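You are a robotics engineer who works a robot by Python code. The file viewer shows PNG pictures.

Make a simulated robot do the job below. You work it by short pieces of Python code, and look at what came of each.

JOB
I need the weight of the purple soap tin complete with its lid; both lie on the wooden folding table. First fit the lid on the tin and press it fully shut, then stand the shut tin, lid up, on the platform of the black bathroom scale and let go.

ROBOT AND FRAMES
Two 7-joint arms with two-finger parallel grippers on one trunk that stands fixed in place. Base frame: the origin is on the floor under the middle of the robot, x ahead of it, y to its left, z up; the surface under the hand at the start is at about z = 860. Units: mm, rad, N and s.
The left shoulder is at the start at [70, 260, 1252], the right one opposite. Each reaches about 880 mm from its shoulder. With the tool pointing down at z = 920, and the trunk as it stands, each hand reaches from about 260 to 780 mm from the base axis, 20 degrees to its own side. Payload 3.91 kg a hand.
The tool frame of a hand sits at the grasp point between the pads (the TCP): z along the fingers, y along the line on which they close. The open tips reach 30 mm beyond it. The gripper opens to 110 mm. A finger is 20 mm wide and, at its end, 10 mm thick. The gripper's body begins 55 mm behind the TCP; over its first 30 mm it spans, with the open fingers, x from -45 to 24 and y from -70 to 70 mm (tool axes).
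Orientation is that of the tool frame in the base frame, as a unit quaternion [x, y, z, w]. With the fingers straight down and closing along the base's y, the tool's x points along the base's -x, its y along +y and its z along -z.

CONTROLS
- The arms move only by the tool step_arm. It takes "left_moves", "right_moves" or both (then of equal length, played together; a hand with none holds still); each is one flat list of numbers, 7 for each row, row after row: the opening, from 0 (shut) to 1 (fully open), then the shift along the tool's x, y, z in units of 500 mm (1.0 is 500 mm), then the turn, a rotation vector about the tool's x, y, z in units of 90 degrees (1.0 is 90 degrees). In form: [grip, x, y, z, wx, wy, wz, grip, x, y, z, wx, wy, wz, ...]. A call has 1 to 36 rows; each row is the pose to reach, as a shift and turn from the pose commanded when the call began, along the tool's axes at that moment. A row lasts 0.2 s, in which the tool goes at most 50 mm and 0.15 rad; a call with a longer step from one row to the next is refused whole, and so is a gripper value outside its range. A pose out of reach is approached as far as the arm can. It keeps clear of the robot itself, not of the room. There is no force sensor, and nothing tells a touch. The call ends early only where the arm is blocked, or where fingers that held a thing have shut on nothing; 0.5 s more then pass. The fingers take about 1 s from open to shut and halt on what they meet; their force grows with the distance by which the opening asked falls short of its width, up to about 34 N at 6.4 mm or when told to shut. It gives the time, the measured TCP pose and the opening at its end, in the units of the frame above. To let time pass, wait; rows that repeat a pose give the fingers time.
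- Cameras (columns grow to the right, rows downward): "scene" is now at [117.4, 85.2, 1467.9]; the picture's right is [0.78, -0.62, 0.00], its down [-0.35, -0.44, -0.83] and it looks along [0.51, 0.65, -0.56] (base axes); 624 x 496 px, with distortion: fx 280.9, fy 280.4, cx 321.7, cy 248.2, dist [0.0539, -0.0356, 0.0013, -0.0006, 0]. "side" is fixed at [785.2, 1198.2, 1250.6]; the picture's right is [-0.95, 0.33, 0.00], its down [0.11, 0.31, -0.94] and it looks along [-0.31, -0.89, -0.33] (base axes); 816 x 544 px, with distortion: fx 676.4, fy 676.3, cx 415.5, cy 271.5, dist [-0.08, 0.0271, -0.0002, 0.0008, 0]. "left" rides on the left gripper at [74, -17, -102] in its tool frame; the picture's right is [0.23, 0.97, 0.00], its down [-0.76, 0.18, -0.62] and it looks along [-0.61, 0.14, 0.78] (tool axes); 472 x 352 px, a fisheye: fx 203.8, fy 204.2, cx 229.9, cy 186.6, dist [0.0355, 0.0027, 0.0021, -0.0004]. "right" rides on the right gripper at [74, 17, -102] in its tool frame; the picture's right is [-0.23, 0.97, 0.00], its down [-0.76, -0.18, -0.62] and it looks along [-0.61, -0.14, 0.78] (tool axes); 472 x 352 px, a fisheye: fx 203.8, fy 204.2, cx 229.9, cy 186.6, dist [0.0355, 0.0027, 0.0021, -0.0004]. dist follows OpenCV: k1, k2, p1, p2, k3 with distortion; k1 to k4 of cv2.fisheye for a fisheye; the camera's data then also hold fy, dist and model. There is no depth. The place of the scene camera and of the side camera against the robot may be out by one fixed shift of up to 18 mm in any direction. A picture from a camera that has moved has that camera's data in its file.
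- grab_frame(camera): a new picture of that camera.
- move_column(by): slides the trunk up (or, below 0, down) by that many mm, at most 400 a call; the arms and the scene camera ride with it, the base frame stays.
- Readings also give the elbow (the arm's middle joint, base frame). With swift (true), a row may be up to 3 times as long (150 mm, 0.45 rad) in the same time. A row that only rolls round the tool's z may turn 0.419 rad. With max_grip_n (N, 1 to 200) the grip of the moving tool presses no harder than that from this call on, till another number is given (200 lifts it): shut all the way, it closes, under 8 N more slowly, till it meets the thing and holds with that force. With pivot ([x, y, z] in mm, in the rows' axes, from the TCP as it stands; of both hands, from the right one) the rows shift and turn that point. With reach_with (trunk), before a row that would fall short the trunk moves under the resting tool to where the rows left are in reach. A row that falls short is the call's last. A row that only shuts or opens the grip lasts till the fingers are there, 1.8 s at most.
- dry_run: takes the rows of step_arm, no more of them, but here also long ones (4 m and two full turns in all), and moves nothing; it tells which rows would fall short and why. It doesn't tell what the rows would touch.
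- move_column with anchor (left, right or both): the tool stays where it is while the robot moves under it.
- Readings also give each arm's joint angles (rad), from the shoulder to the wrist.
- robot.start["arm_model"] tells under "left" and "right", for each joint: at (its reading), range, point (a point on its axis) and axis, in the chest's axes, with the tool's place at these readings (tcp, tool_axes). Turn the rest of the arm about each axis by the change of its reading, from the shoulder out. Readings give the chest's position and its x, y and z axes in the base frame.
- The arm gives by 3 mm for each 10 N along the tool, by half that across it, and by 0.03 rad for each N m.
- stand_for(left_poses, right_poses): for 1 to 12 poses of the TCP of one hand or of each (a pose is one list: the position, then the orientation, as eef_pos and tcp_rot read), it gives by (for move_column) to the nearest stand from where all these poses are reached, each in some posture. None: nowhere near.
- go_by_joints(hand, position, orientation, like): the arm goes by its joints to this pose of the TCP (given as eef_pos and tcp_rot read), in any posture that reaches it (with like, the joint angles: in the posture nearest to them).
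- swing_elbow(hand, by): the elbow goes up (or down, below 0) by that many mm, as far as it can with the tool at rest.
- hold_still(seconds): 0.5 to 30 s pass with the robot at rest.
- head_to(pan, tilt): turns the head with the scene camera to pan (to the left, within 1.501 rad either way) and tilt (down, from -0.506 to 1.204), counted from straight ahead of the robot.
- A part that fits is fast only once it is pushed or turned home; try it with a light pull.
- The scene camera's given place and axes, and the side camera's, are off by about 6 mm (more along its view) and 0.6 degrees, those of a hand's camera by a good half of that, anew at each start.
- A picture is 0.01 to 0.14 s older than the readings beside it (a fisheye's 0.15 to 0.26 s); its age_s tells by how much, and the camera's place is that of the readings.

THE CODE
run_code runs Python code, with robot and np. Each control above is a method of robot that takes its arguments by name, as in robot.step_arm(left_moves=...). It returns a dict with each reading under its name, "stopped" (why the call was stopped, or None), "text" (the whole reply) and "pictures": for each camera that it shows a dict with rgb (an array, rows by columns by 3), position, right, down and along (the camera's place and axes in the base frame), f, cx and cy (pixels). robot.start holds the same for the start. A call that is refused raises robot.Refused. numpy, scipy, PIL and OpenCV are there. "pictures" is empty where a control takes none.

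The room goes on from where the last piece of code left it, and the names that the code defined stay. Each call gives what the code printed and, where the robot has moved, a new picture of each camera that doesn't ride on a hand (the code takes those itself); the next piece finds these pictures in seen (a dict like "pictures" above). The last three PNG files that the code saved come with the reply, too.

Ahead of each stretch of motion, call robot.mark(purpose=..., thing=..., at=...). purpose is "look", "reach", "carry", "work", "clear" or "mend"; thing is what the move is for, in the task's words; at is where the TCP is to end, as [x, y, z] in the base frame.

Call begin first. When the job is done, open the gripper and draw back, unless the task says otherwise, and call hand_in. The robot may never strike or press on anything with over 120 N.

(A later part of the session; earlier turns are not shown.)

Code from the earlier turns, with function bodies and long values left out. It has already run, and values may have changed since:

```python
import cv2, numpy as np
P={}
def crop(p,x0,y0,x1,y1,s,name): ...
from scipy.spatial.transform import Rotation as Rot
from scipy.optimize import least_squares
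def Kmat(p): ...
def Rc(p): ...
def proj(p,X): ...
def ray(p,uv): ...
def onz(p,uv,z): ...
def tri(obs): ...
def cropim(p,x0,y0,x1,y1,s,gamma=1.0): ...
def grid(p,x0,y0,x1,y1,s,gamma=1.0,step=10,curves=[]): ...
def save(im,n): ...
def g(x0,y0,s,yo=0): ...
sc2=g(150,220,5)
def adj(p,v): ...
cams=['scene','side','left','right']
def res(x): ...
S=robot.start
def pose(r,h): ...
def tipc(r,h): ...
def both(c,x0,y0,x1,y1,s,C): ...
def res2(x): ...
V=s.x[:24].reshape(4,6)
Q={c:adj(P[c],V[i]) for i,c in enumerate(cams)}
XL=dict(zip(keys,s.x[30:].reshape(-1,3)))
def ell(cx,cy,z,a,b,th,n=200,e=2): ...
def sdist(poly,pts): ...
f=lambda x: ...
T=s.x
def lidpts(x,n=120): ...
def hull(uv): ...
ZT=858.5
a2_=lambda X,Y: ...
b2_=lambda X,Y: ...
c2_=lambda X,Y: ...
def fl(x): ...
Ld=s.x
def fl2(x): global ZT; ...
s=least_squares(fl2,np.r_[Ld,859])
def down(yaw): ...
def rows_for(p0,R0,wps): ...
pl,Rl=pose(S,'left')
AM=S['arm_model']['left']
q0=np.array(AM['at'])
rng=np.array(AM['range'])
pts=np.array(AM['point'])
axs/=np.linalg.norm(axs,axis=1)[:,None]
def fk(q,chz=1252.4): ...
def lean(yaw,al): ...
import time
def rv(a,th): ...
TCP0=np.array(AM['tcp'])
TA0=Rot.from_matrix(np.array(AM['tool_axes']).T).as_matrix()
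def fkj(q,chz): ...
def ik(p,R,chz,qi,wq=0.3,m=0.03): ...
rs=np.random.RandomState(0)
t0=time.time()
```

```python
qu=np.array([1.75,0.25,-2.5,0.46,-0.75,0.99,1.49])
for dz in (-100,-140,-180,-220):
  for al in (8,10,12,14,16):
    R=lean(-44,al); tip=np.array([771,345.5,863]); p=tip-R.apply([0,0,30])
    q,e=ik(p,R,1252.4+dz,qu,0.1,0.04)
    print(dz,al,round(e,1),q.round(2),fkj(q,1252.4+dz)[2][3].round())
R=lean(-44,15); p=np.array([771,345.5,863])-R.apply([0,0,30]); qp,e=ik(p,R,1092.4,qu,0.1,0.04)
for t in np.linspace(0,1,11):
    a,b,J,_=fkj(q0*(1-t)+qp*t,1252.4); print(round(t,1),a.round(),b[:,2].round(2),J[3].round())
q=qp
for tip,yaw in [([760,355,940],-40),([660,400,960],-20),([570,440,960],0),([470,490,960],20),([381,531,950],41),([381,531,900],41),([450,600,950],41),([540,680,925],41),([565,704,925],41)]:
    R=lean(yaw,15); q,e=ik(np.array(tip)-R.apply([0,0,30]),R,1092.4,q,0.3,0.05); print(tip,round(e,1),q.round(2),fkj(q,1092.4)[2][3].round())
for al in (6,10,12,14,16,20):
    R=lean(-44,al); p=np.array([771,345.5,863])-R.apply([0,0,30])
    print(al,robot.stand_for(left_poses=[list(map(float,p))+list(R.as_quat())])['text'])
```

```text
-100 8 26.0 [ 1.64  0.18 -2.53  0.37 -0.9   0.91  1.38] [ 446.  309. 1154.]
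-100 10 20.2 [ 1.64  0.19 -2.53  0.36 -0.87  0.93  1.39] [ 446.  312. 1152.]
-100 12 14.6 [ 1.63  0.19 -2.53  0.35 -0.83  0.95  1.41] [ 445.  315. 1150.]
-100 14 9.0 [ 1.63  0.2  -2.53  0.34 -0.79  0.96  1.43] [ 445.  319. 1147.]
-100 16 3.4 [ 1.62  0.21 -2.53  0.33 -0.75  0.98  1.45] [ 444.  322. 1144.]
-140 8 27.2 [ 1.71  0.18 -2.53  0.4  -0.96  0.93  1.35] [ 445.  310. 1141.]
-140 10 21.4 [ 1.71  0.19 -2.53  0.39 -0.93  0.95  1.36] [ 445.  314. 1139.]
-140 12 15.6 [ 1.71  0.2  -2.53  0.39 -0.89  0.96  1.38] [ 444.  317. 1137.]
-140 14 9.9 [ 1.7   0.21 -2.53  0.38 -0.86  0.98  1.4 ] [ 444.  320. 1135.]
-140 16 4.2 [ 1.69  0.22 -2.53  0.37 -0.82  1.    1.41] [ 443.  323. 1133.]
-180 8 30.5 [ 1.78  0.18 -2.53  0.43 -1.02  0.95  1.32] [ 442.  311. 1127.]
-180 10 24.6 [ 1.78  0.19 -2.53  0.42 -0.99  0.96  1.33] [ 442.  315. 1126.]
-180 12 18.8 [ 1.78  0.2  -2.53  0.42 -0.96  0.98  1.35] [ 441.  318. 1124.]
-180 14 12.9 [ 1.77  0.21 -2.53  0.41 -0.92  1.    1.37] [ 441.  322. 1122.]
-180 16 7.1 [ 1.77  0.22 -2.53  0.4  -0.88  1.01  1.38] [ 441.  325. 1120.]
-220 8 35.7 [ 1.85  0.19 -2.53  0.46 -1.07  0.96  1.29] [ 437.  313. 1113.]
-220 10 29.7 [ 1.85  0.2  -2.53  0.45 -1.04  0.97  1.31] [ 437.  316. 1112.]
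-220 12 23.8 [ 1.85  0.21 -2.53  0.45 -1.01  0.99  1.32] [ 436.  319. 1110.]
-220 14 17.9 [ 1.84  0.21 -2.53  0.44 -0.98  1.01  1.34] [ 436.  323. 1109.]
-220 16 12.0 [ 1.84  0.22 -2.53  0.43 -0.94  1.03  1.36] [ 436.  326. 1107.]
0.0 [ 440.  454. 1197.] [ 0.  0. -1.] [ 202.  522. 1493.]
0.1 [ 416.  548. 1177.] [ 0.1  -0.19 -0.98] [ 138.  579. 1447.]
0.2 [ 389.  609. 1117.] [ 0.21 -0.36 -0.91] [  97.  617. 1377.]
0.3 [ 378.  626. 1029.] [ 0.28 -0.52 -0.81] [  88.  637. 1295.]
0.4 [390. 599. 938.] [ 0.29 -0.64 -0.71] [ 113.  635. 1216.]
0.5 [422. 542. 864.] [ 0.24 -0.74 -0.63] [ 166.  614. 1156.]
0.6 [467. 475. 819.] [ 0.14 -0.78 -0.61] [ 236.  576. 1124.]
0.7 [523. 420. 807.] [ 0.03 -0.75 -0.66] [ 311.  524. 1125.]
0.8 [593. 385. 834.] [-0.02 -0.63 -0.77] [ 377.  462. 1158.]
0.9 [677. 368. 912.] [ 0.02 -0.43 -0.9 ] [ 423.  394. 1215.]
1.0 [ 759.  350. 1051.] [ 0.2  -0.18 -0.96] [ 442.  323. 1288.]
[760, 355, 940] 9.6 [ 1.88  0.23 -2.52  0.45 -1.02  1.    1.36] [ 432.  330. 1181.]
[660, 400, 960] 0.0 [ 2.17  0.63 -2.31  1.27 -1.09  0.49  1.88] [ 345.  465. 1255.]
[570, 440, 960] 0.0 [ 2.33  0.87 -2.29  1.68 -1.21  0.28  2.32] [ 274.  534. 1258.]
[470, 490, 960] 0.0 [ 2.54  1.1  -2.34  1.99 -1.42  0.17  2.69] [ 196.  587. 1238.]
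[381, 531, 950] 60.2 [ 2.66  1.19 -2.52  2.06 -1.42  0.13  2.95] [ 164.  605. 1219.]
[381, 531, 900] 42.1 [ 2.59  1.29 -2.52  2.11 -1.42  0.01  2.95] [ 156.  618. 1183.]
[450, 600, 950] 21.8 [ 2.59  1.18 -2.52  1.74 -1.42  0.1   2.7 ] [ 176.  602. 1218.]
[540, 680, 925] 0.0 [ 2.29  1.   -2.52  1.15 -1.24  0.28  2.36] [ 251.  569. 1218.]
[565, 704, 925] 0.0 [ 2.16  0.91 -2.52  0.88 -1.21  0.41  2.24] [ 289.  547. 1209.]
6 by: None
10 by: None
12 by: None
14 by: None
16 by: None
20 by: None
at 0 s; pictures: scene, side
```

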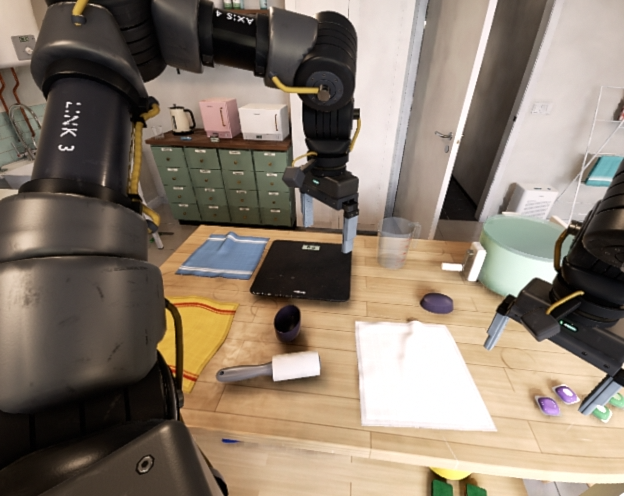

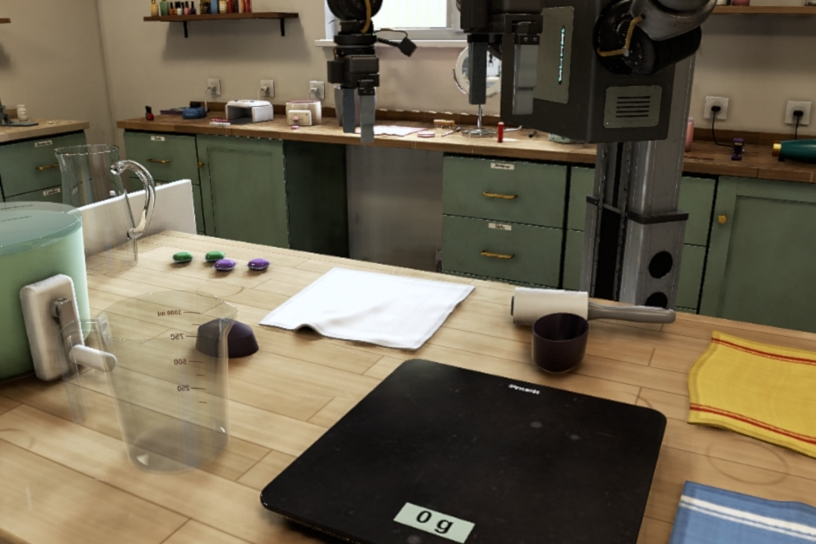

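```python
def sf(*poses):
    return robot.stand_for(left_poses=[list(map(float,p))+list(map(float,R.as_quat())) for p,R in poses])
t0=time.time()
r=None
for yaw,sg in ((-44,1),(136,-1),(46,1),(-134,-1)):
  for al in (10,15,20,25,30,35,45):
    R=lean(yaw,sg*al); p=np.array([771,345.5,865])-R.apply([0,0,30])
    r=sf((p,R)); print(yaw,al,r['text'])
print(r.keys(),time.time()-t0)
for x in (700,715,730,745):
    print(x,sf(([x,340,892],down(-44)))['text'])
```

```text
-44 10 by: None
-44 15 by: None
-44 20 by: None
-44 25 by: -200.0
-44 30 by: -200.0
-44 35 by: -200.0
-44 45 by: -200.0
136 10 by: None
136 15 by: None
136 20 by: None
136 25 by: -200.0
136 30 by: -200.0
136 35 by: -200.0
136 45 by: -200.0
46 10 by: None
46 15 by: None
46 20 by: -100.0
46 25 by: -200.0
46 30 by: -200.0
46 35 by: -200.0
46 45 by: -200.0
-134 10 by: None
-134 15 by: None
-134 20 by: -100.0
-134 25 by: -200.0
-134 30 by: -200.0
-134 35 by: -200.0
-134 45 by: -200.0
dict_keys(['stopped', 'text', 'by', 'pictures']) 5.236949920654297
700 by: -100.0
715 by: -100.0
730 by: None
745 by: None
at 0 s; pictures: scene, side
```

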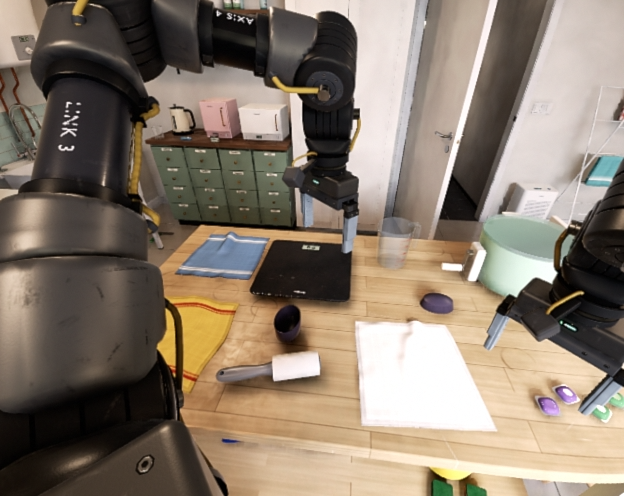

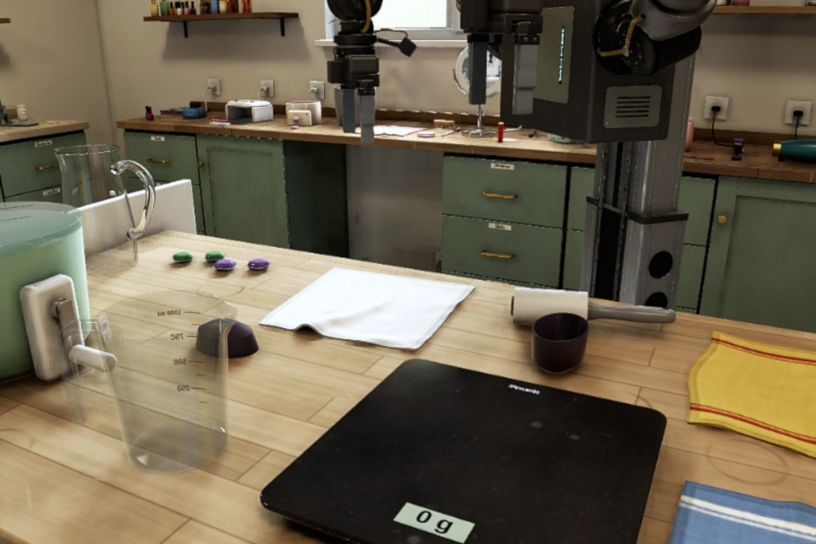

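```python
def track(q,chz,wp,al,m=0.08,show=True):
    for (a,ya),(b,yb) in zip(wp[:-1],wp[1:]):
        for t in np.linspace(0,1,7)[1:]:
            R=lean(ya*(1-t)+yb*t,al); q,e=ik(np.array(a)*(1-t)+np.array(b)*t-R.apply([0,0,30]),R,chz,q,0.3,m)
        if show: print('  ',b,round(e,1),q.round(2),fkj(q,chz)[2][3].round())
    return q
for dz in (-100,):
 for y0,al,q7 in ((-44,24,1.45),(136,-24,-1.7)):
  for dy in (85,-95):
    print(dz,y0,dy); q=qu.copy(); q[6]=q7
    wp=[([773,343.5,864],y0),([773,343.5,864],y0),([765,350,900],y0),([570,440,960],y0+dy/2),([381,531,950],y0+dy),([381,531,900],y0+dy),([381,531,945],y0+dy),([560,700,945],y0+dy),([560,700,925],y0+dy)]
    track(q,1252.4+dz,wp,al)
    R=lean(y0+dy,al); print(sf((np.array([381,531,900])-R.apply([0,0,30]),R))['text'],sf((np.array([560,700,925])-R.apply([0,0,30]),R))['text'])
```

```text
-100 -44 85
   [773, 343.5, 864] 0.0 [ 1.67  0.37 -2.32  0.61 -0.68  0.75  1.46] [ 431.  377. 1169.]
   [765, 350, 900] 0.0 [ 1.76  0.42 -2.31  0.71 -0.73  0.73  1.45] [ 422.  393. 1199.]
   [570, 440, 960] 0.0 [ 2.18  1.04 -2.19  1.86 -1.1  -0.03  2.33] [ 256.  573. 1260.]
   [381, 531, 950] 60.7 [ 2.54  1.39 -2.49  2.18 -1.39 -0.22  2.92] [ 139.  629. 1209.]
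   [381, 531, 900] 38.5 [ 2.46  1.49 -2.49  2.24 -1.39 -0.35  2.92] [ 120.  635. 1175.]
   [381, 531, 945] 58.5 [ 2.53  1.4  -2.49  2.19 -1.39 -0.23  2.92] [ 137.  630. 1205.]
   [560, 700, 945] 0.0 [ 2.22  1.08 -2.49  1.25 -1.06  0.06  2.42] [ 239.  585. 1250.]
   [560, 700, 925] 0.0 [ 2.18  1.09 -2.48  1.26 -1.02  0.05  2.44] [ 241.  587. 1241.]
by: 100.0 by: -100.0
-100 -44 -95
   [773, 343.5, 864] 0.0 [ 1.67  0.37 -2.32  0.61 -0.68  0.75  1.46] [ 431.  377. 1169.]
   [765, 350, 900] 0.0 [ 1.76  0.42 -2.31  0.71 -0.73  0.73  1.45] [ 422.  393. 1199.]
   [570, 440, 960] 0.0 [ 2.14  0.8  -2.49  1.26 -1.    0.9   0.49] [ 316.  519. 1281.]
   [381, 531, 950] 54.0 [ 2.26  1.1  -2.49  1.63 -1.39  0.63 -0.46] [ 230.  589. 1253.]
   [381, 531, 900] 22.7 [ 2.17  1.11 -2.49  1.57 -1.39  0.61 -0.54] [ 236.  591. 1235.]
   [381, 531, 945] 51.0 [ 2.25  1.11 -2.49  1.62 -1.39  0.63 -0.47] [ 230.  589. 1251.]
   [560, 700, 945] 127.4 [ 1.89  0.83 -2.49  0.64 -1.39  0.78 -1.09] [ 333.  526. 1213.]
   [560, 700, 925] 122.4 [ 1.84  0.82 -2.49  0.61 -1.39  0.8  -1.1 ] [ 339.  523. 1202.]
by: 0.0 by: None
-100 136 85
   [773, 343.5, 864] 0.0 [ 1.67  0.37 -2.32  0.6  -0.68  0.75 -1.68] [ 431.  376. 1168.]
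   [765, 350, 900] 0.0 [ 1.76  0.42 -2.31  0.71 -0.74  0.73 -1.69] [ 422.  393. 1199.]
   [570, 440, 960] 0.0 [ 2.17  1.04 -2.18  1.86 -1.1  -0.03 -0.81] [ 256.  573. 1259.]
   [381, 531, 950] 46.8 [ 2.49  1.27 -2.49  2.3  -1.39 -0.24  0.06] [ 170.  615. 1242.]
   [381, 531, 900] 19.7 [ 2.39  1.35 -2.49  2.32 -1.39 -0.37  0.04] [ 157.  625. 1209.]
   [381, 531, 945] 44.3 [ 2.47  1.28 -2.49  2.3  -1.39 -0.25  0.06] [ 168.  616. 1238.]
   [560, 700, 945] 0.0 [ 2.22  1.08 -2.49  1.25 -1.06  0.07 -0.72] [ 239.  585. 1250.]
   [560, 700, 925] 0.0 [ 2.18  1.09 -2.48  1.26 -1.02  0.05 -0.7 ] [ 241.  587. 1241.]
by: 0.0 by: -100.0
-100 136 -95
   [773, 343.5, 864] 0.0 [ 1.67  0.37 -2.32  0.6  -0.68  0.75 -1.68] [ 431.  376. 1168.]
   [765, 350, 900] 0.0 [ 1.76  0.42 -2.31  0.71 -0.74  0.73 -1.69] [ 422.  393. 1199.]
   [570, 440, 960] 0.0 [ 2.14  0.8  -2.49  1.26 -1.    0.89 -2.65] [ 316.  519. 1281.]
   [381, 531, 950] 136.3 [ 2.47  1.13 -2.49  2.1  -1.36  0.5  -2.92] [ 200.  595. 1276.]
   [381, 531, 900] 135.7 [ 2.33  1.13 -2.49  2.08 -1.29  0.4  -2.92] [ 216.  594. 1258.]
   [381, 531, 945] 136.1 [ 2.45  1.13 -2.49  2.1  -1.35  0.49 -2.92] [ 201.  595. 1274.]
   [560, 700, 945] 285.6 [ 2.2   0.96 -2.49  1.49 -1.12  0.44 -2.92] [ 273.  559. 1268.]
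   [560, 700, 925] 283.8 [ 2.15  0.96 -2.49  1.46 -1.08  0.44 -2.92] [ 279.  558. 1260.]
by: 0.0 by: None
at 0 s; pictures: scene, side
```

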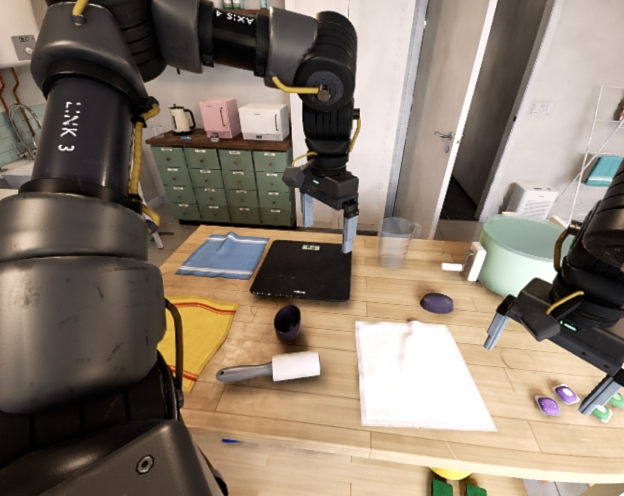

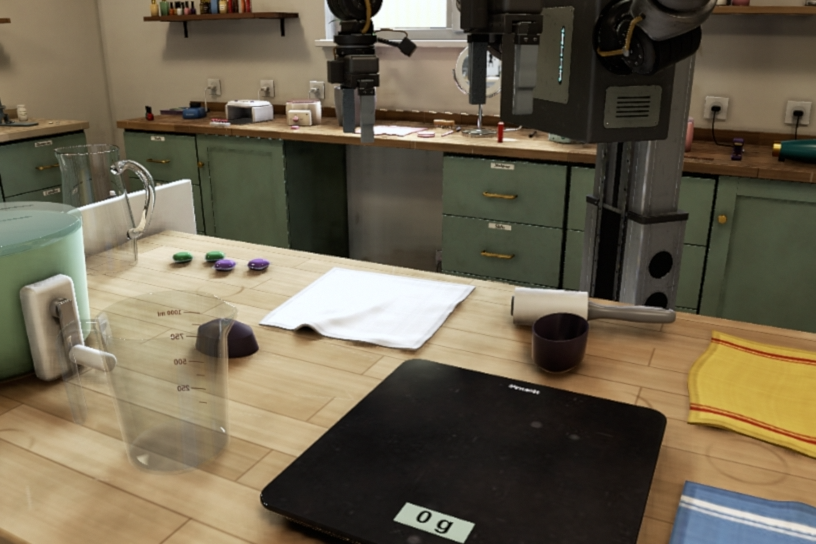

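```python
for dz in (0,40,80):
 for y0,al,q7 in ((-44,23,1.45),(136,-23,-1.7)):
    dy=85
    print(dz,y0,dy); q=qu.copy(); q[6]=q7; zl=864+100+dz
    wp=[([773,343.5,zl],y0),([773,343.5,zl],y0),([570,440,980],y0+dy/2),([381,531,940],y0+dy),([381,531,900],y0+dy),([381,531,945],y0+dy),([560,700,945],y0+dy),([560,700,925],y0+dy)]
    track(q,1252.4+dz,wp,al)
for dz in (-40,-60,-80,-100):
  for al in (20,22,24):
    R=lean(136,-al); q=qu.copy(); q[6]=-1.7
    q,e=ik(np.array([773,343.5,863])-R.apply([0,0,30]),R,1252.4+dz,q,0.3,0.08); print(dz,al,round(e,1),q.round(2))
```

```text
0 -44 85
   [773, 343.5, 964] 0.0 [ 1.67  0.35 -2.34  0.57 -0.69  0.78  1.45] [ 433.  369. 1267.]
   [570, 440, 980] 0.0 [ 1.99  1.04 -2.2   1.84 -0.96 -0.14  2.3 ] [ 272.  573. 1322.]
   [381, 531, 940] 22.0 [ 0.83  1.51 -0.95  2.24 -1.39 -0.48  2.92] [ 117.  636. 1234.]
   [381, 531, 900] 11.8 [ 0.47  1.43 -0.66  2.2  -1.39 -0.6   2.92] [ 124.  632. 1199.]
   [381, 531, 945] 23.1 [ 0.96  1.52 -1.07  2.24 -1.39 -0.47  2.92] [ 116.  636. 1239.]
   [560, 700, 945] 0.0 [ 1.56  1.18 -1.69  1.14 -1.14 -0.2   2.23] [ 242.  598. 1247.]
   [560, 700, 925] 0.0 [ 1.52  1.17 -1.7   1.13 -1.08 -0.19  2.23] [ 244.  597. 1239.]
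0 136 85
   [773, 343.5, 964] 0.0 [ 1.67  0.35 -2.34  0.57 -0.69  0.78 -1.69] [ 433.  369. 1266.]
   [570, 440, 980] 0.0 [ 1.99  1.04 -2.2   1.84 -0.96 -0.14 -0.84] [ 273.  573. 1322.]
   [381, 531, 940] 0.0 [ 2.08  1.42 -2.31  2.29 -1.34 -0.5  -0.02] [ 150.  630. 1274.]
   [381, 531, 900] 0.0 [ 1.96  1.39 -2.36  2.23 -1.17 -0.59 -0.09] [ 159.  628. 1266.]
   [381, 531, 945] 0.0 [ 2.1   1.42 -2.3   2.3  -1.36 -0.48 -0.02] [ 149.  630. 1275.]
   [560, 700, 945] 0.0 [ 1.89  1.12 -2.3   1.21 -0.93 -0.01 -0.73] [ 252.  590. 1291.]
   [560, 700, 925] 0.0 [ 1.84  1.11 -2.3   1.19 -0.88 -0.01 -0.72] [ 256.  589. 1282.]
40 -44 85
   [773, 343.5, 1004] 0.0 [ 1.67  0.35 -2.34  0.57 -0.69  0.78  1.45] [ 433.  369. 1307.]
   [570, 440, 980] 0.0 [ 1.89  1.03 -2.21  1.81 -0.88 -0.19  2.27] [ 280.  572. 1342.]
   [381, 531, 940] 11.8 [ 0.47  1.43 -0.66  2.2  -1.39 -0.6   2.92] [ 124.  632. 1239.]
   [381, 531, 900] 0.0 [ 0.39  1.35 -0.66  2.15 -1.38 -0.71  2.92] [ 131.  625. 1207.]
   [381, 531, 945] 13.2 [ 0.49  1.44 -0.67  2.21 -1.39 -0.59  2.92] [ 123.  632. 1244.]
   [560, 700, 945] 0.0 [ 1.07  1.13 -0.96  1.04 -1.22 -0.45  2.  ] [ 240.  591. 1219.]
   [560, 700, 925] 0.0 [ 1.03  1.12 -0.97  1.02 -1.17 -0.44  1.99] [ 240.  589. 1211.]
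40 136 85
   [773, 343.5, 1004] 0.0 [ 1.67  0.35 -2.34  0.57 -0.69  0.78 -1.69] [ 433.  369. 1306.]
   [570, 440, 980] 0.0 [ 1.88  1.03 -2.2   1.81 -0.88 -0.19 -0.87] [ 280.  572. 1341.]
   [381, 531, 940] 0.0 [ 1.93  1.4  -2.32  2.23 -1.18 -0.59 -0.09] [ 158.  629. 1303.]
   [381, 531, 900] 0.0 [ 1.8   1.36 -2.36  2.17 -1.   -0.66 -0.17] [ 171.  626. 1294.]
   [381, 531, 945] 0.0 [ 1.94  1.4  -2.31  2.24 -1.2  -0.58 -0.08] [ 157.  629. 1304.]
   [560, 700, 945] 0.0 [ 1.78  1.1  -2.29  1.18 -0.83 -0.01 -0.71] [ 261.  587. 1312.]
   [560, 700, 925] 0.0 [ 1.72  1.09 -2.29  1.15 -0.78 -0.01 -0.7 ] [ 266.  585. 1301.]
80 -44 85
   [773, 343.5, 1044] 0.0 [ 1.67  0.35 -2.34  0.57 -0.69  0.78  1.45] [ 433.  369. 1347.]
   [570, 440, 980] 0.0 [ 1.78  1.02 -2.21  1.77 -0.79 -0.23  2.23] [ 288.  569. 1361.]
   [381, 531, 940] 0.1 [ 0.48  1.37 -0.77  2.15 -1.34 -0.7   2.92] [ 134.  626. 1257.]
   [381, 531, 900] 0.0 [ 0.39  1.34 -0.81  2.07 -1.17 -0.76  2.79] [ 131.  623. 1240.]
   [381, 531, 945] 1.2 [ 0.4   1.36 -0.65  2.16 -1.39 -0.69  2.92] [ 131.  625. 1251.]
   [560, 700, 945] 0.0 [ 0.87  1.06 -0.7   0.97 -1.17 -0.55  1.86] [ 239.  581. 1222.]
   [560, 700, 925] 0.0 [ 0.85  1.05 -0.71  0.95 -1.11 -0.54  1.83] [ 240.  577. 1213.]
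80 136 85
   [773, 343.5, 1044] 0.0 [ 1.67  0.35 -2.34  0.57 -0.69  0.78 -1.69] [ 433.  369. 1346.]
   [570, 440, 980] 0.0 [ 1.78  1.02 -2.21  1.77 -0.79 -0.24 -0.91] [ 288.  569. 1360.]
   [381, 531, 940] 0.0 [ 1.77  1.37 -2.32  2.16 -1.01 -0.66 -0.17] [ 170.  626. 1331.]
   [381, 531, 900] 0.0 [ 1.64  1.32 -2.35  2.09 -0.82 -0.7  -0.25] [ 185.  621. 1319.]
   [381, 531, 945] 0.0 [ 1.78  1.38 -2.31  2.17 -1.03 -0.65 -0.16] [ 168.  627. 1332.]
   [560, 700, 945] 0.0 [ 1.66  1.08 -2.28  1.13 -0.74 -0.01 -0.7 ] [ 270.  582. 1330.]
   [560, 700, 925] 0.0 [ 1.6   1.06 -2.28  1.09 -0.69 -0.   -0.69] [ 276.  578. 1318.]
-40 20 0.0 [ 1.51  0.24 -2.48  0.33 -0.56  0.91 -1.61]
-40 22 0.0 [ 1.52  0.28 -2.38  0.39 -0.61  0.84 -1.67]
-40 24 0.0 [ 1.53  0.33 -2.32  0.47 -0.6   0.77 -1.69]
-60 20 0.0 [ 1.56  0.26 -2.45  0.37 -0.63  0.89 -1.65]
-60 22 0.0 [ 1.57  0.3  -2.36  0.45 -0.65  0.81 -1.69]
-60 24 0.0 [ 1.58  0.35 -2.31  0.53 -0.63  0.75 -1.69]
-80 20 0.0 [ 1.6   0.27 -2.43  0.42 -0.68  0.88 -1.67]
-80 22 0.0 [ 1.62  0.32 -2.36  0.49 -0.68  0.8  -1.69]
-80 24 0.0 [ 1.63  0.36 -2.32  0.57 -0.65  0.75 -1.69]
-100 20 0.0 [ 1.65  0.28 -2.43  0.45 -0.71  0.88 -1.69]
-100 22 0.0 [ 1.66  0.33 -2.36  0.53 -0.7   0.81 -1.69]
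-100 24 0.0 [ 1.67  0.37 -2.32  0.6  -0.68  0.75 -1.68]
at 0 s; pictures: none, as the robot has not moved
```

```python
qf=np.array([1.75,0.4,-2.3,0.7,-0.75,0.75,-1.69])
for tcp in ([760,355,1030],[740,360,1060],[720,365,1080],[690,375,1090],[660,380,1100]):
  for al in (23,32):
    R=lean(136,-al); q,e=ik(np.array(tcp,float),R,1252.4,qf,0.3,0.1); 
    path=np.array([fkj(q0*(1-t)+q*t,1252.4)[0] for t in np.linspace(0,1,21)])
    print(tcp,al,round(e,1),q.round(2),path[:,2].min().round(),path[:,1].max().round(),sf((tcp,R))['text'])
print('jug top',tri([(Q['scene'],np.array([398,226.])),(Q['side'],np.array([165,318.]))]))
print('spinner',onz(Q['scene'],[[480,285],[505,298]],859))
```

```text
[760, 355, 1030] 23 0.0 [ 1.75  0.38 -2.34  0.65 -0.75  0.77 -1.69] 851.0 623.0 by: 0.0
[760, 355, 1030] 32 0.0 [ 1.75  0.53 -2.18  0.83 -0.65  0.62 -1.68] 894.0 620.0 by: 0.0
[740, 360, 1060] 23 0.0 [ 1.85  0.47 -2.26  0.83 -0.84  0.68 -1.72] 897.0 615.0 by: 0.0
[740, 360, 1060] 32 0.0 [ 1.84  0.61 -2.18  0.99 -0.68  0.57 -1.66] 931.0 612.0 by: 0.0
[720, 365, 1080] 23 0.0 [ 1.93  0.54 -2.27  0.99 -0.84  0.63 -1.67] 928.0 608.0 by: 0.0
[720, 365, 1080] 32 0.0 [ 1.91  0.67 -2.18  1.12 -0.71  0.53 -1.64] 957.0 606.0 by: 0.0
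[690, 375, 1090] 23 0.0 [ 2.    0.64 -2.26  1.17 -0.85  0.55 -1.64] 957.0 601.0 by: 0.0
[690, 375, 1090] 32 0.0 [ 1.83  0.8  -1.85  1.22 -0.98  0.36 -1.78] 995.0 612.0 by: 0.0
[660, 380, 1100] 23 0.0 [ 2.07  0.72 -2.26  1.33 -0.88  0.49 -1.6 ] 981.0 595.0 by: 0.0
[660, 380, 1100] 32 0.0 [ 1.97  0.86 -2.06  1.4  -0.86  0.38 -1.65] 1007.0 599.0 by: 0.0
jug top (array([833.86671534, 564.24270491, 998.74265399]), [array([-0.7,  0.7]), array([-2.4, -2.2])])
spinner [[954.26955787 310.13389483 859.        ]
 [955.56789965 236.44348872 859.        ]]
at 0 s; pictures: scene, side
```

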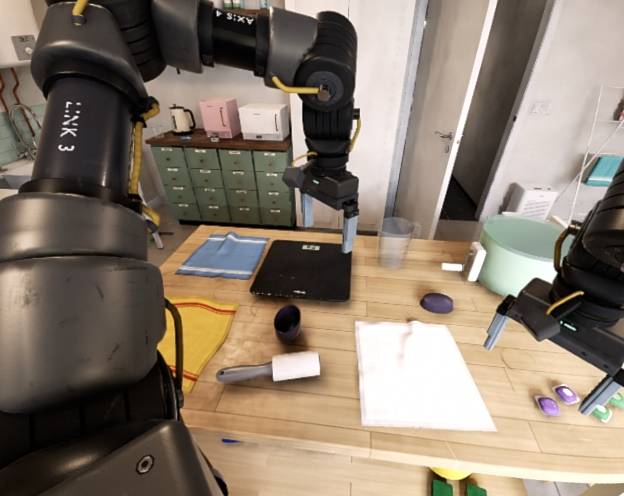

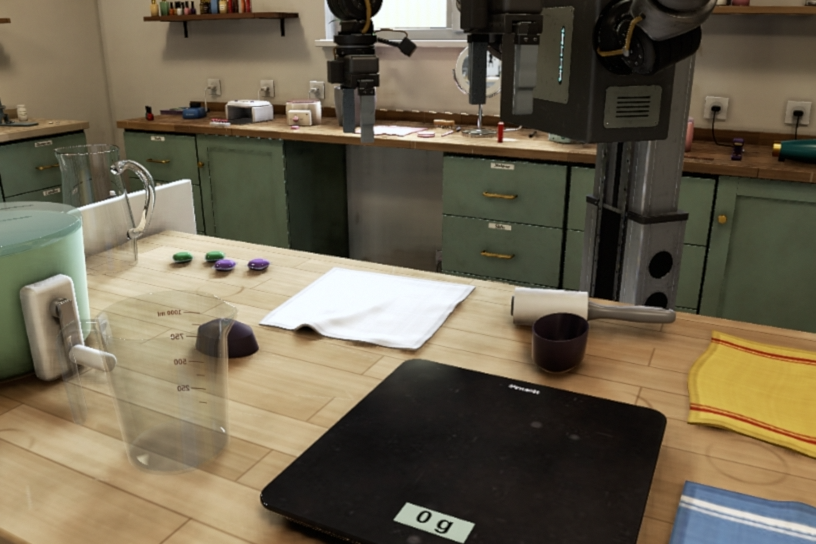

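```python
AL=23
R=lean(136,-AL); tcp=[740,360,1070.]
q,e=ik(np.array(tcp),R,1252.4,qf,0.3,0.1); print(q.round(2),e)
robot.mark(purpose='reach',thing='lid of the purple soap tin',at=[763,353,891])
try:
    r=robot.go_by_joints(hand='left',position=tcp,orientation=[float(x) for x in R.as_quat()],like=[float(x) for x in q]); print(r['text'])
except robot.Refused as ex: print('refused',ex)
```

```text
[ 1.84  0.46 -2.21  0.79 -0.92  0.67 -1.78] 0.0015002255497454562
time: 5.9
left_eef_pos: [740.6, 360.1, 1068.4]
left_tcp_rot: [0.909, -0.365, 0.185, 0.075]
left_finger_gap: 109.9
left_joint angles: [1.84, 0.469, -2.19, 0.791, -0.929, 0.653, -1.784]
left_elbow: [410.5, 408.4, 1327.1]
right_eef_pos: [520.4, 91.1, 1117.3]
right_tcp_rot: [-0.001, 1.0, 0.0, 0.001]
right_finger_gap: 110.2
right_joint angles: [2.203, -0.337, -2.206, 1.281, -0.871, 0.798, -2.998]
right_elbow: [361.6, -109.3, 1444.1]
trunk travel left (down, up): [-762.0, 178.0]
chest position: [-0.0, -0.2, 1252.6]
chest axes: [[1.0, 0.0, -0.0002], [0.0, 1.0, -0.0002], [0.0002, 0.0002, 1.0]]
head pan, tilt: [0.901, 0.597]
at 6 s; pictures: scene, side
```

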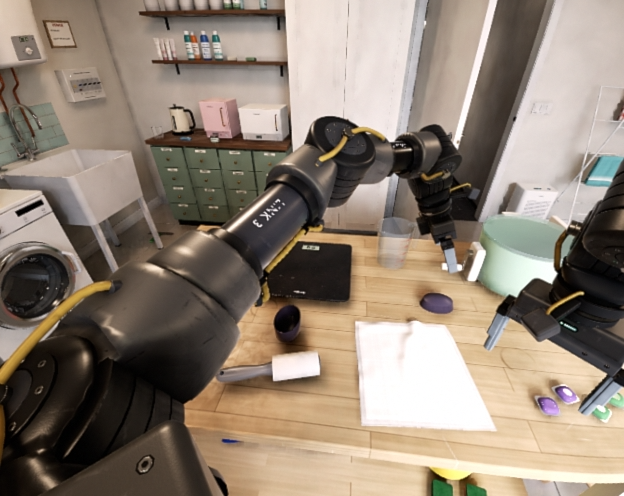

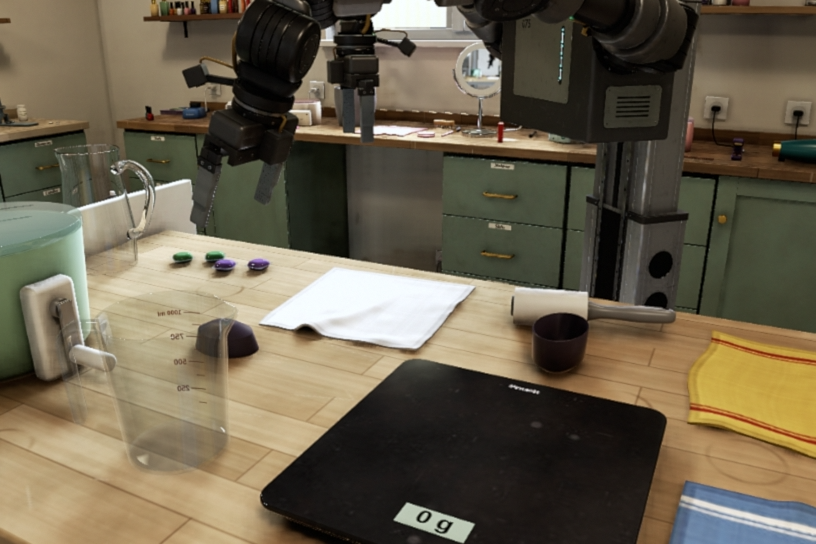

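```python
def corr(c,p):
    if c=='side': return adj(p,V[1])
    if c=='scene': return adj(p,V[0])
    i=cams.index(c); M=Rc(p).T@Rc(P[c])
    return adj(p,np.r_[M@V[i,:3],M@V[i,3:]])
H=[]
def snap(r):
    d={'r':r,'raw':{}}
    for c in ['scene','side','left']:
        d['raw'][c]=robot.grab_frame(camera=c)['pictures'][c]; d[c]=corr(c,d['raw'][c])
    H.append(d); return d
d=snap(r); ZT=858.5
cv=[(ell(*T,n=50),(255,0,0)),(np.vstack(lidpts(Ld,50)[:2]),(255,0,0)),(np.array(list(XL.values())),(0,0,255))]
save(grid(d['left'],0,0,472,352,3,.8,20,cv),'a.png')
u=proj(d['left'],[Ld[0],Ld[1],870])[0].astype(int)
save(grid(d['left'],u[0]-40,u[1]-40,u[0]+40,u[1]+40,10,.7,10,cv),'b.png')
pc,Rcm=np.array(tcp),R
print(robot.dry_run(left_moves=rows_for(pc,Rcm,[(1,[765,351,1030],R),(1,[765,351,1000],R),(1,[765,351,985],R),(1,[770,347,985],R)]))['text'])
```

```text
every row is in reach
at 6 s; pictures: scene, side, a.png, b.png
```

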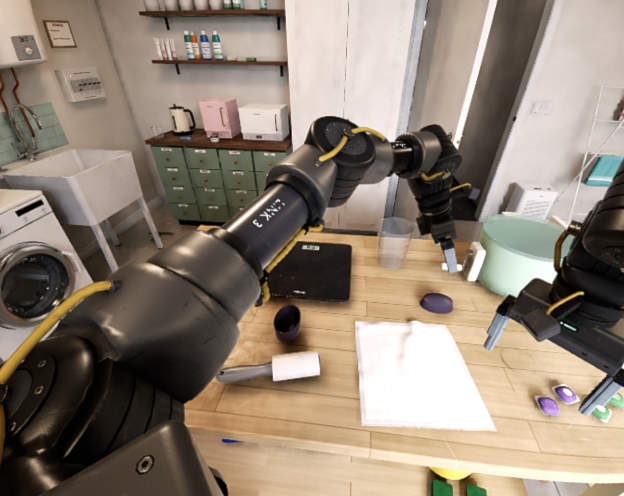

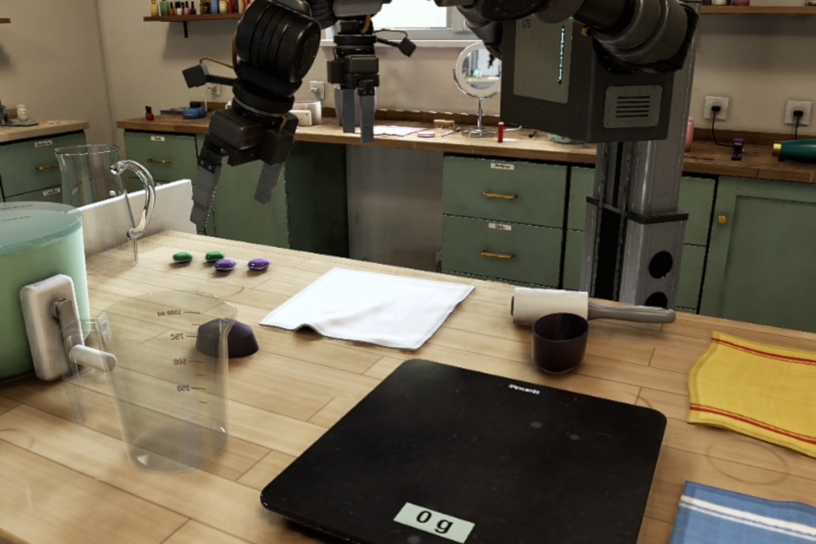

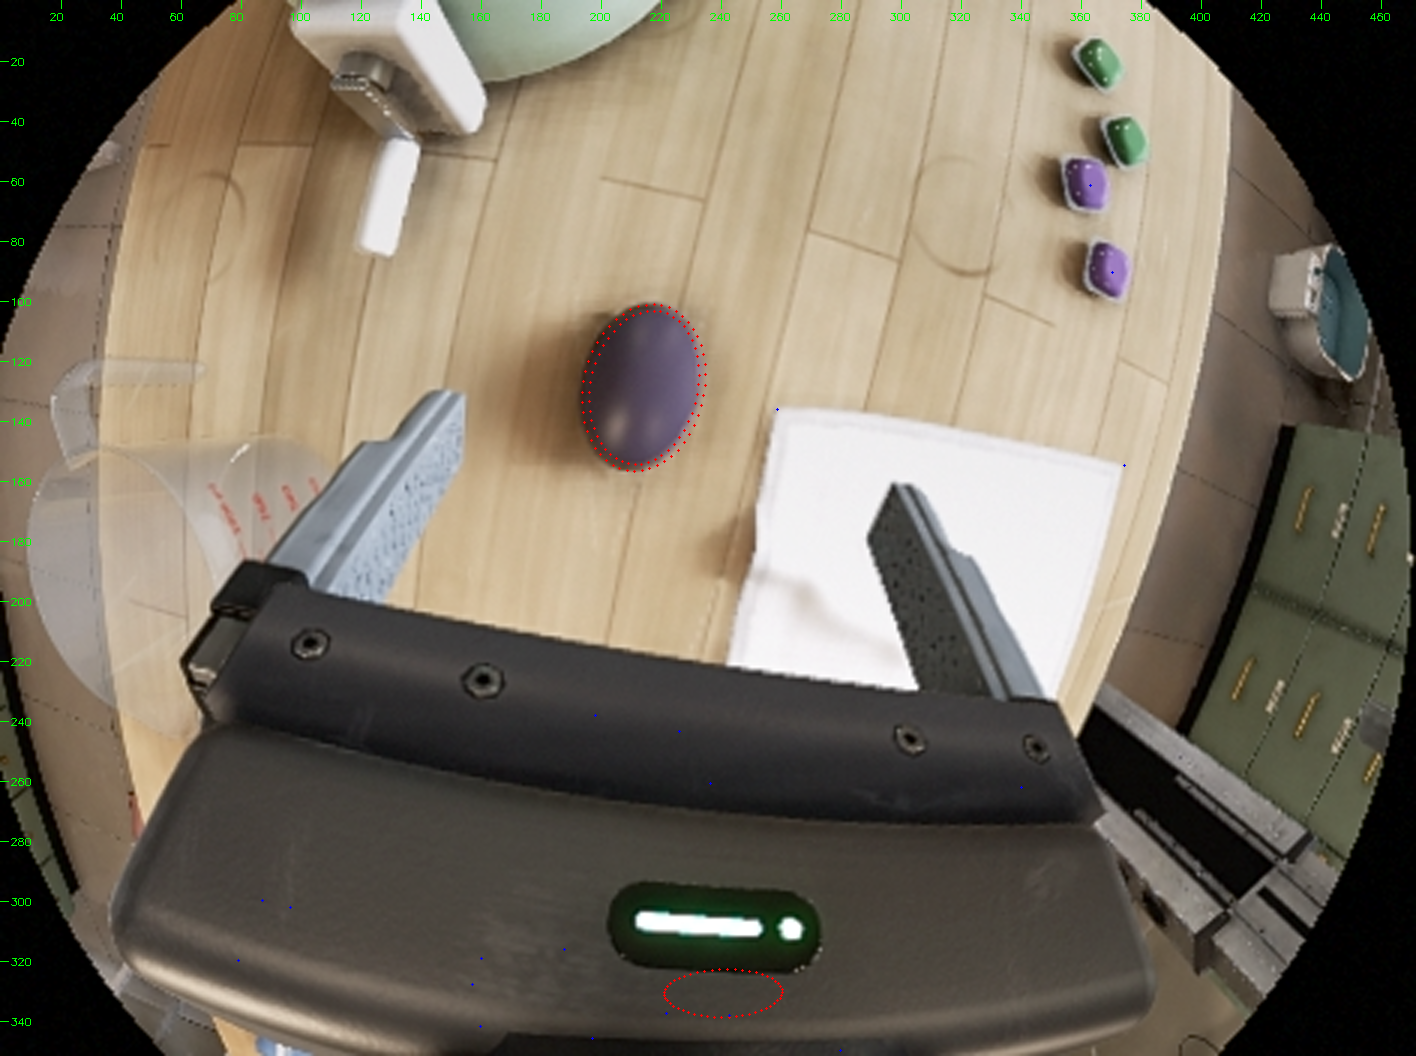

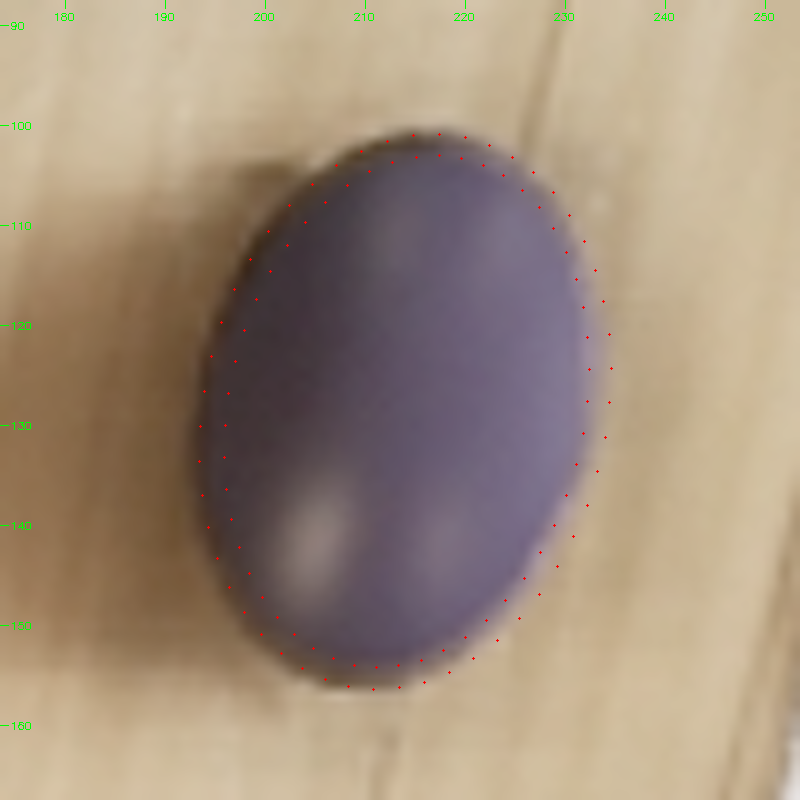

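```python
robot.mark(purpose='reach',thing='lid of the purple soap tin',at=[765,351,891])
r=robot.move_column(by=-90); print(r['text'])
d=snap(r)
from scipy.ndimage import map_coordinates, gaussian_filter
def edgepts(p,uv,chan,w=3,sig=0.6):
    # strongest outward rise of chan along the normals of a closed outline
    c=uv.mean(0); t=np.roll(uv,-1,0)-np.roll(uv,1,0); n=np.c_[t[:,1],-t[:,0]]; n/=np.linalg.norm(n,axis=1)[:,None]; n*=np.sign(((uv-c)*n).sum(1))[:,None]
    I=gaussian_filter(chan,sig); ss=np.arange(-w,w+.01,.1); out=[];st=[]
    for a,b in zip(uv,n):
        q=a+ss[:,None]*b; v=map_coordinates(I,[q[:,1],q[:,0]],order=3); gr=np.gradient(v); i=gr.argmax(); out.append(q[i]); st.append(gr[i]*10)
    return np.array(out),np.array(st)
def fit_lid(p,x0):
    e,st=edgepts(p,proj(p,ell(x0[0],x0[1],858.5,*x0[2:5],n=60)),p['rgb'][...,0].astype(float))
    s=least_squares(lambda x:sdist(proj(p,ell(x[0],x[1],858.5,*x[2:5])),e),x0[:5],loss='soft_l1',f_scale=.3)
    return s.x,s.fun.std()
for h in H: x,sd=fit_lid(h['left'],Ld); print(x.round(2),np.degrees(x[4]),sd)
u=proj(d['left'],[Ld[0],Ld[1],870])[0].astype(int)
save(grid(d['left'],u[0]-60,u[1]-60,u[0]+60,u[1]+60,7,.7,10,cv),'b.png')
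```

```text
time: 7.7
left_eef_pos: [739.3, 360.7, 980.4]
left_tcp_rot: [0.908, -0.369, 0.185, 0.075]
left_finger_gap: 109.9
left_joint angles: [1.848, 0.464, -2.217, 0.791, -0.909, 0.675, -1.775]
left_elbow: [410.7, 407.8, 1241.4]
right_eef_pos: [519.1, 90.0, 1027.7]
right_tcp_rot: [0.0, 1.0, 0.0, 0.001]
right_finger_gap: 110.2
right_joint angles: [2.206, -0.339, -2.206, 1.278, -0.873, 0.803, -3.0]
right_elbow: [362.4, -110.8, 1353.2]
trunk travel left (down, up): [-672.0, 268.0]
chest position: [-0.5, -0.1, 1161.9]
chest axes: [[1.0, 0.0, 0.0004], [0.0, 1.0, 0.0001], [-0.0004, -0.0001, 1.0]]
head pan, tilt: [0.901, 0.597]
[772.18 347.15  46.8   31.82  -0.79] -45.0508241049686 0.3634057143713805
[770.47 345.18  46.82  32.08  -0.79] -45.3243963458813 0.561759209946068
at 8 s; pictures: scene, side, b.png
```

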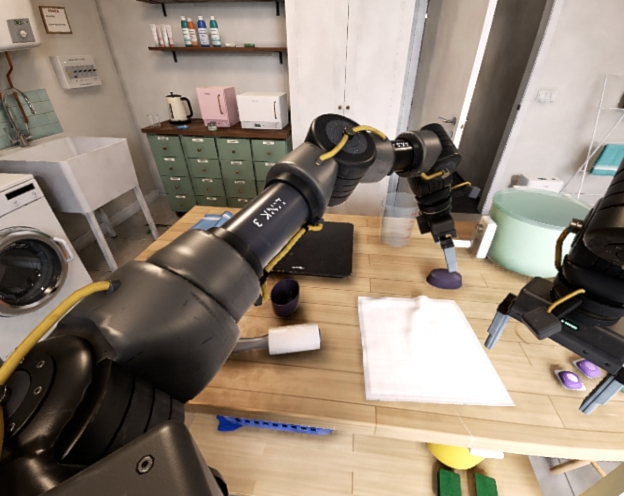

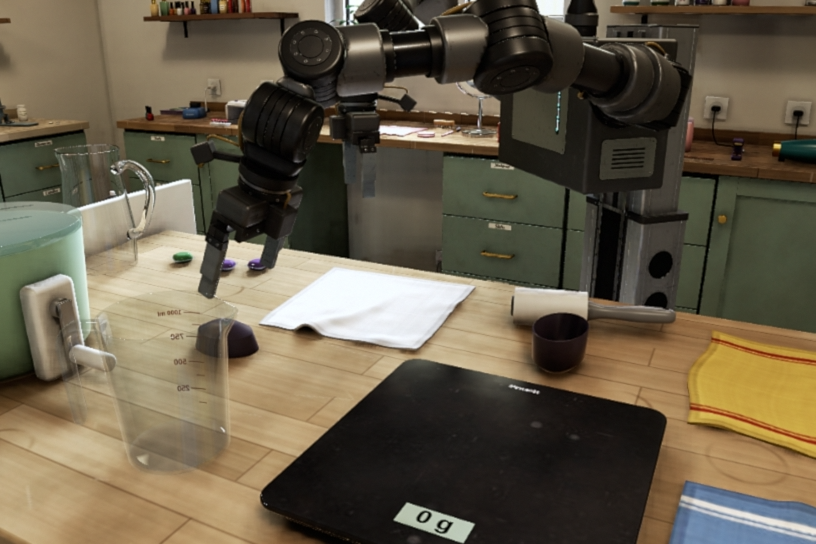

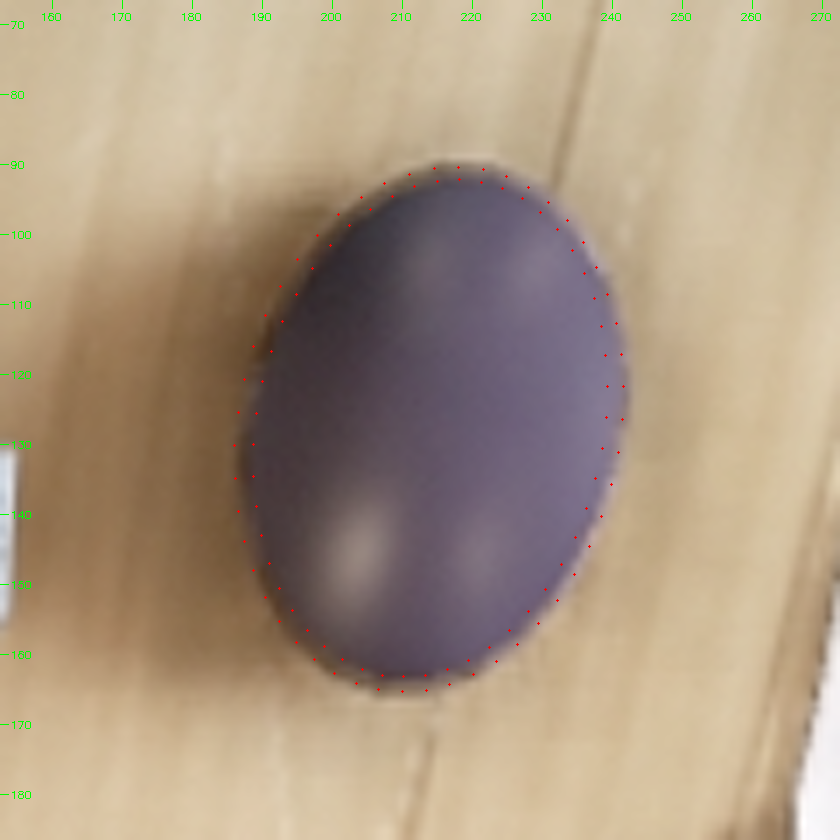

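```python
from scipy.spatial.transform import Slerp
from scipy.interpolate import PchipInterpolator
pc=np.array([740,360,980.]); Rcm=lean(136,-AL); gc=1.0
def plan(wps,n):
    ps=np.array([pc]+[np.array(w[1],float) for w in wps]); Rs=Rot.concatenate([Rcm]+[w[2] for w in wps]); gs=[gc]+[w[0] for w in wps]
    dd=np.r_[0,np.cumsum([max(np.linalg.norm(ps[i+1]-ps[i]),300*(Rs[i+1]*Rs[i].inv()).magnitude(),1e-3) for i in range(len(wps))])]; dd/=dd[-1]
    u=np.arange(1,n+1)/n; u=np.clip(0.4*u+0.6*(3*u*u-2*u**3),0,1)
    f=PchipInterpolator(dd,ps); sl=Slerp(dd,Rs)
    return [(np.interp(t,dd,gs),f(t),sl(t)) for t in u]
def run(rows,**kw):
    global pc,Rcm,gc,r
    r=robot.step_arm(left_moves=rows_for(pc,Rcm,rows),**kw)
    gc,pc,Rcm=rows[-1][0],np.array(rows[-1][1],float),rows[-1][2]
    p,R=pose(r,'left')
    print('stopped',r['stopped'],'| cmd',pc.round(1),'meas-cmd',(p-pc).round(1),'rot',np.degrees((R*Rcm.inv()).as_rotvec()).round(2),'gap',r['left_finger_gap'],'q',r['left_joint angles'],'chest',r['chest position'],'t',r['time'])
    return r
Rg=lean(135,-AL); ul=np.array([np.cos(np.radians(-45)),np.sin(np.radians(-45)),0])
pg=np.array([771.2,346,864.2])+3*ul-Rg.apply([0,0,30]); print(pg)
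rows=plan([(0.78,pg,Rg)],7)
t=robot.dry_run(left_moves=rows_for(pc,Rcm,rows))['text']; print(t)
if t.startswith('every'):
    robot.mark(purpose='reach',thing='lid of the purple soap tin',at=[float(x) for x in pg])
    run(rows); d=snap(r)
    x,sd=fit_lid(d['left'],Ld); print(x.round(2),np.degrees(x[4]),sd)
    cv2_=cv[1:2]+[(tipc(r,'left'),(0,255,255))]
    save(grid(d['left'],100,30,360,250,4,.7,20,cv2_),'a.png')
    save(np.hstack([grid(d['side'],178,285,278,385,7,.6,10,cv2_[1:]),grid(d['scene'],420,250,470,300,14,.6,10,cv2_[1:])]),'b.png')
```

```text
[765.03266143 352.16733857 891.8151456 ]
every row is in reach
stopped None | cmd [765.  352.2 891.8] meas-cmd [-0.6  0.5 -0. ] rot [0.07 0.13 0.13] gap 85.0 q [1.635, 0.332, -2.309, 0.501, -0.735, 0.791, -1.759] chest [0.0, 0.2, 1161.9] t 9.7
[769.77 345.66  48.1   33.27  -0.71] -40.923222150445454 1.212709397088207
at 10 s; pictures: scene, side, a.png, b.png
```

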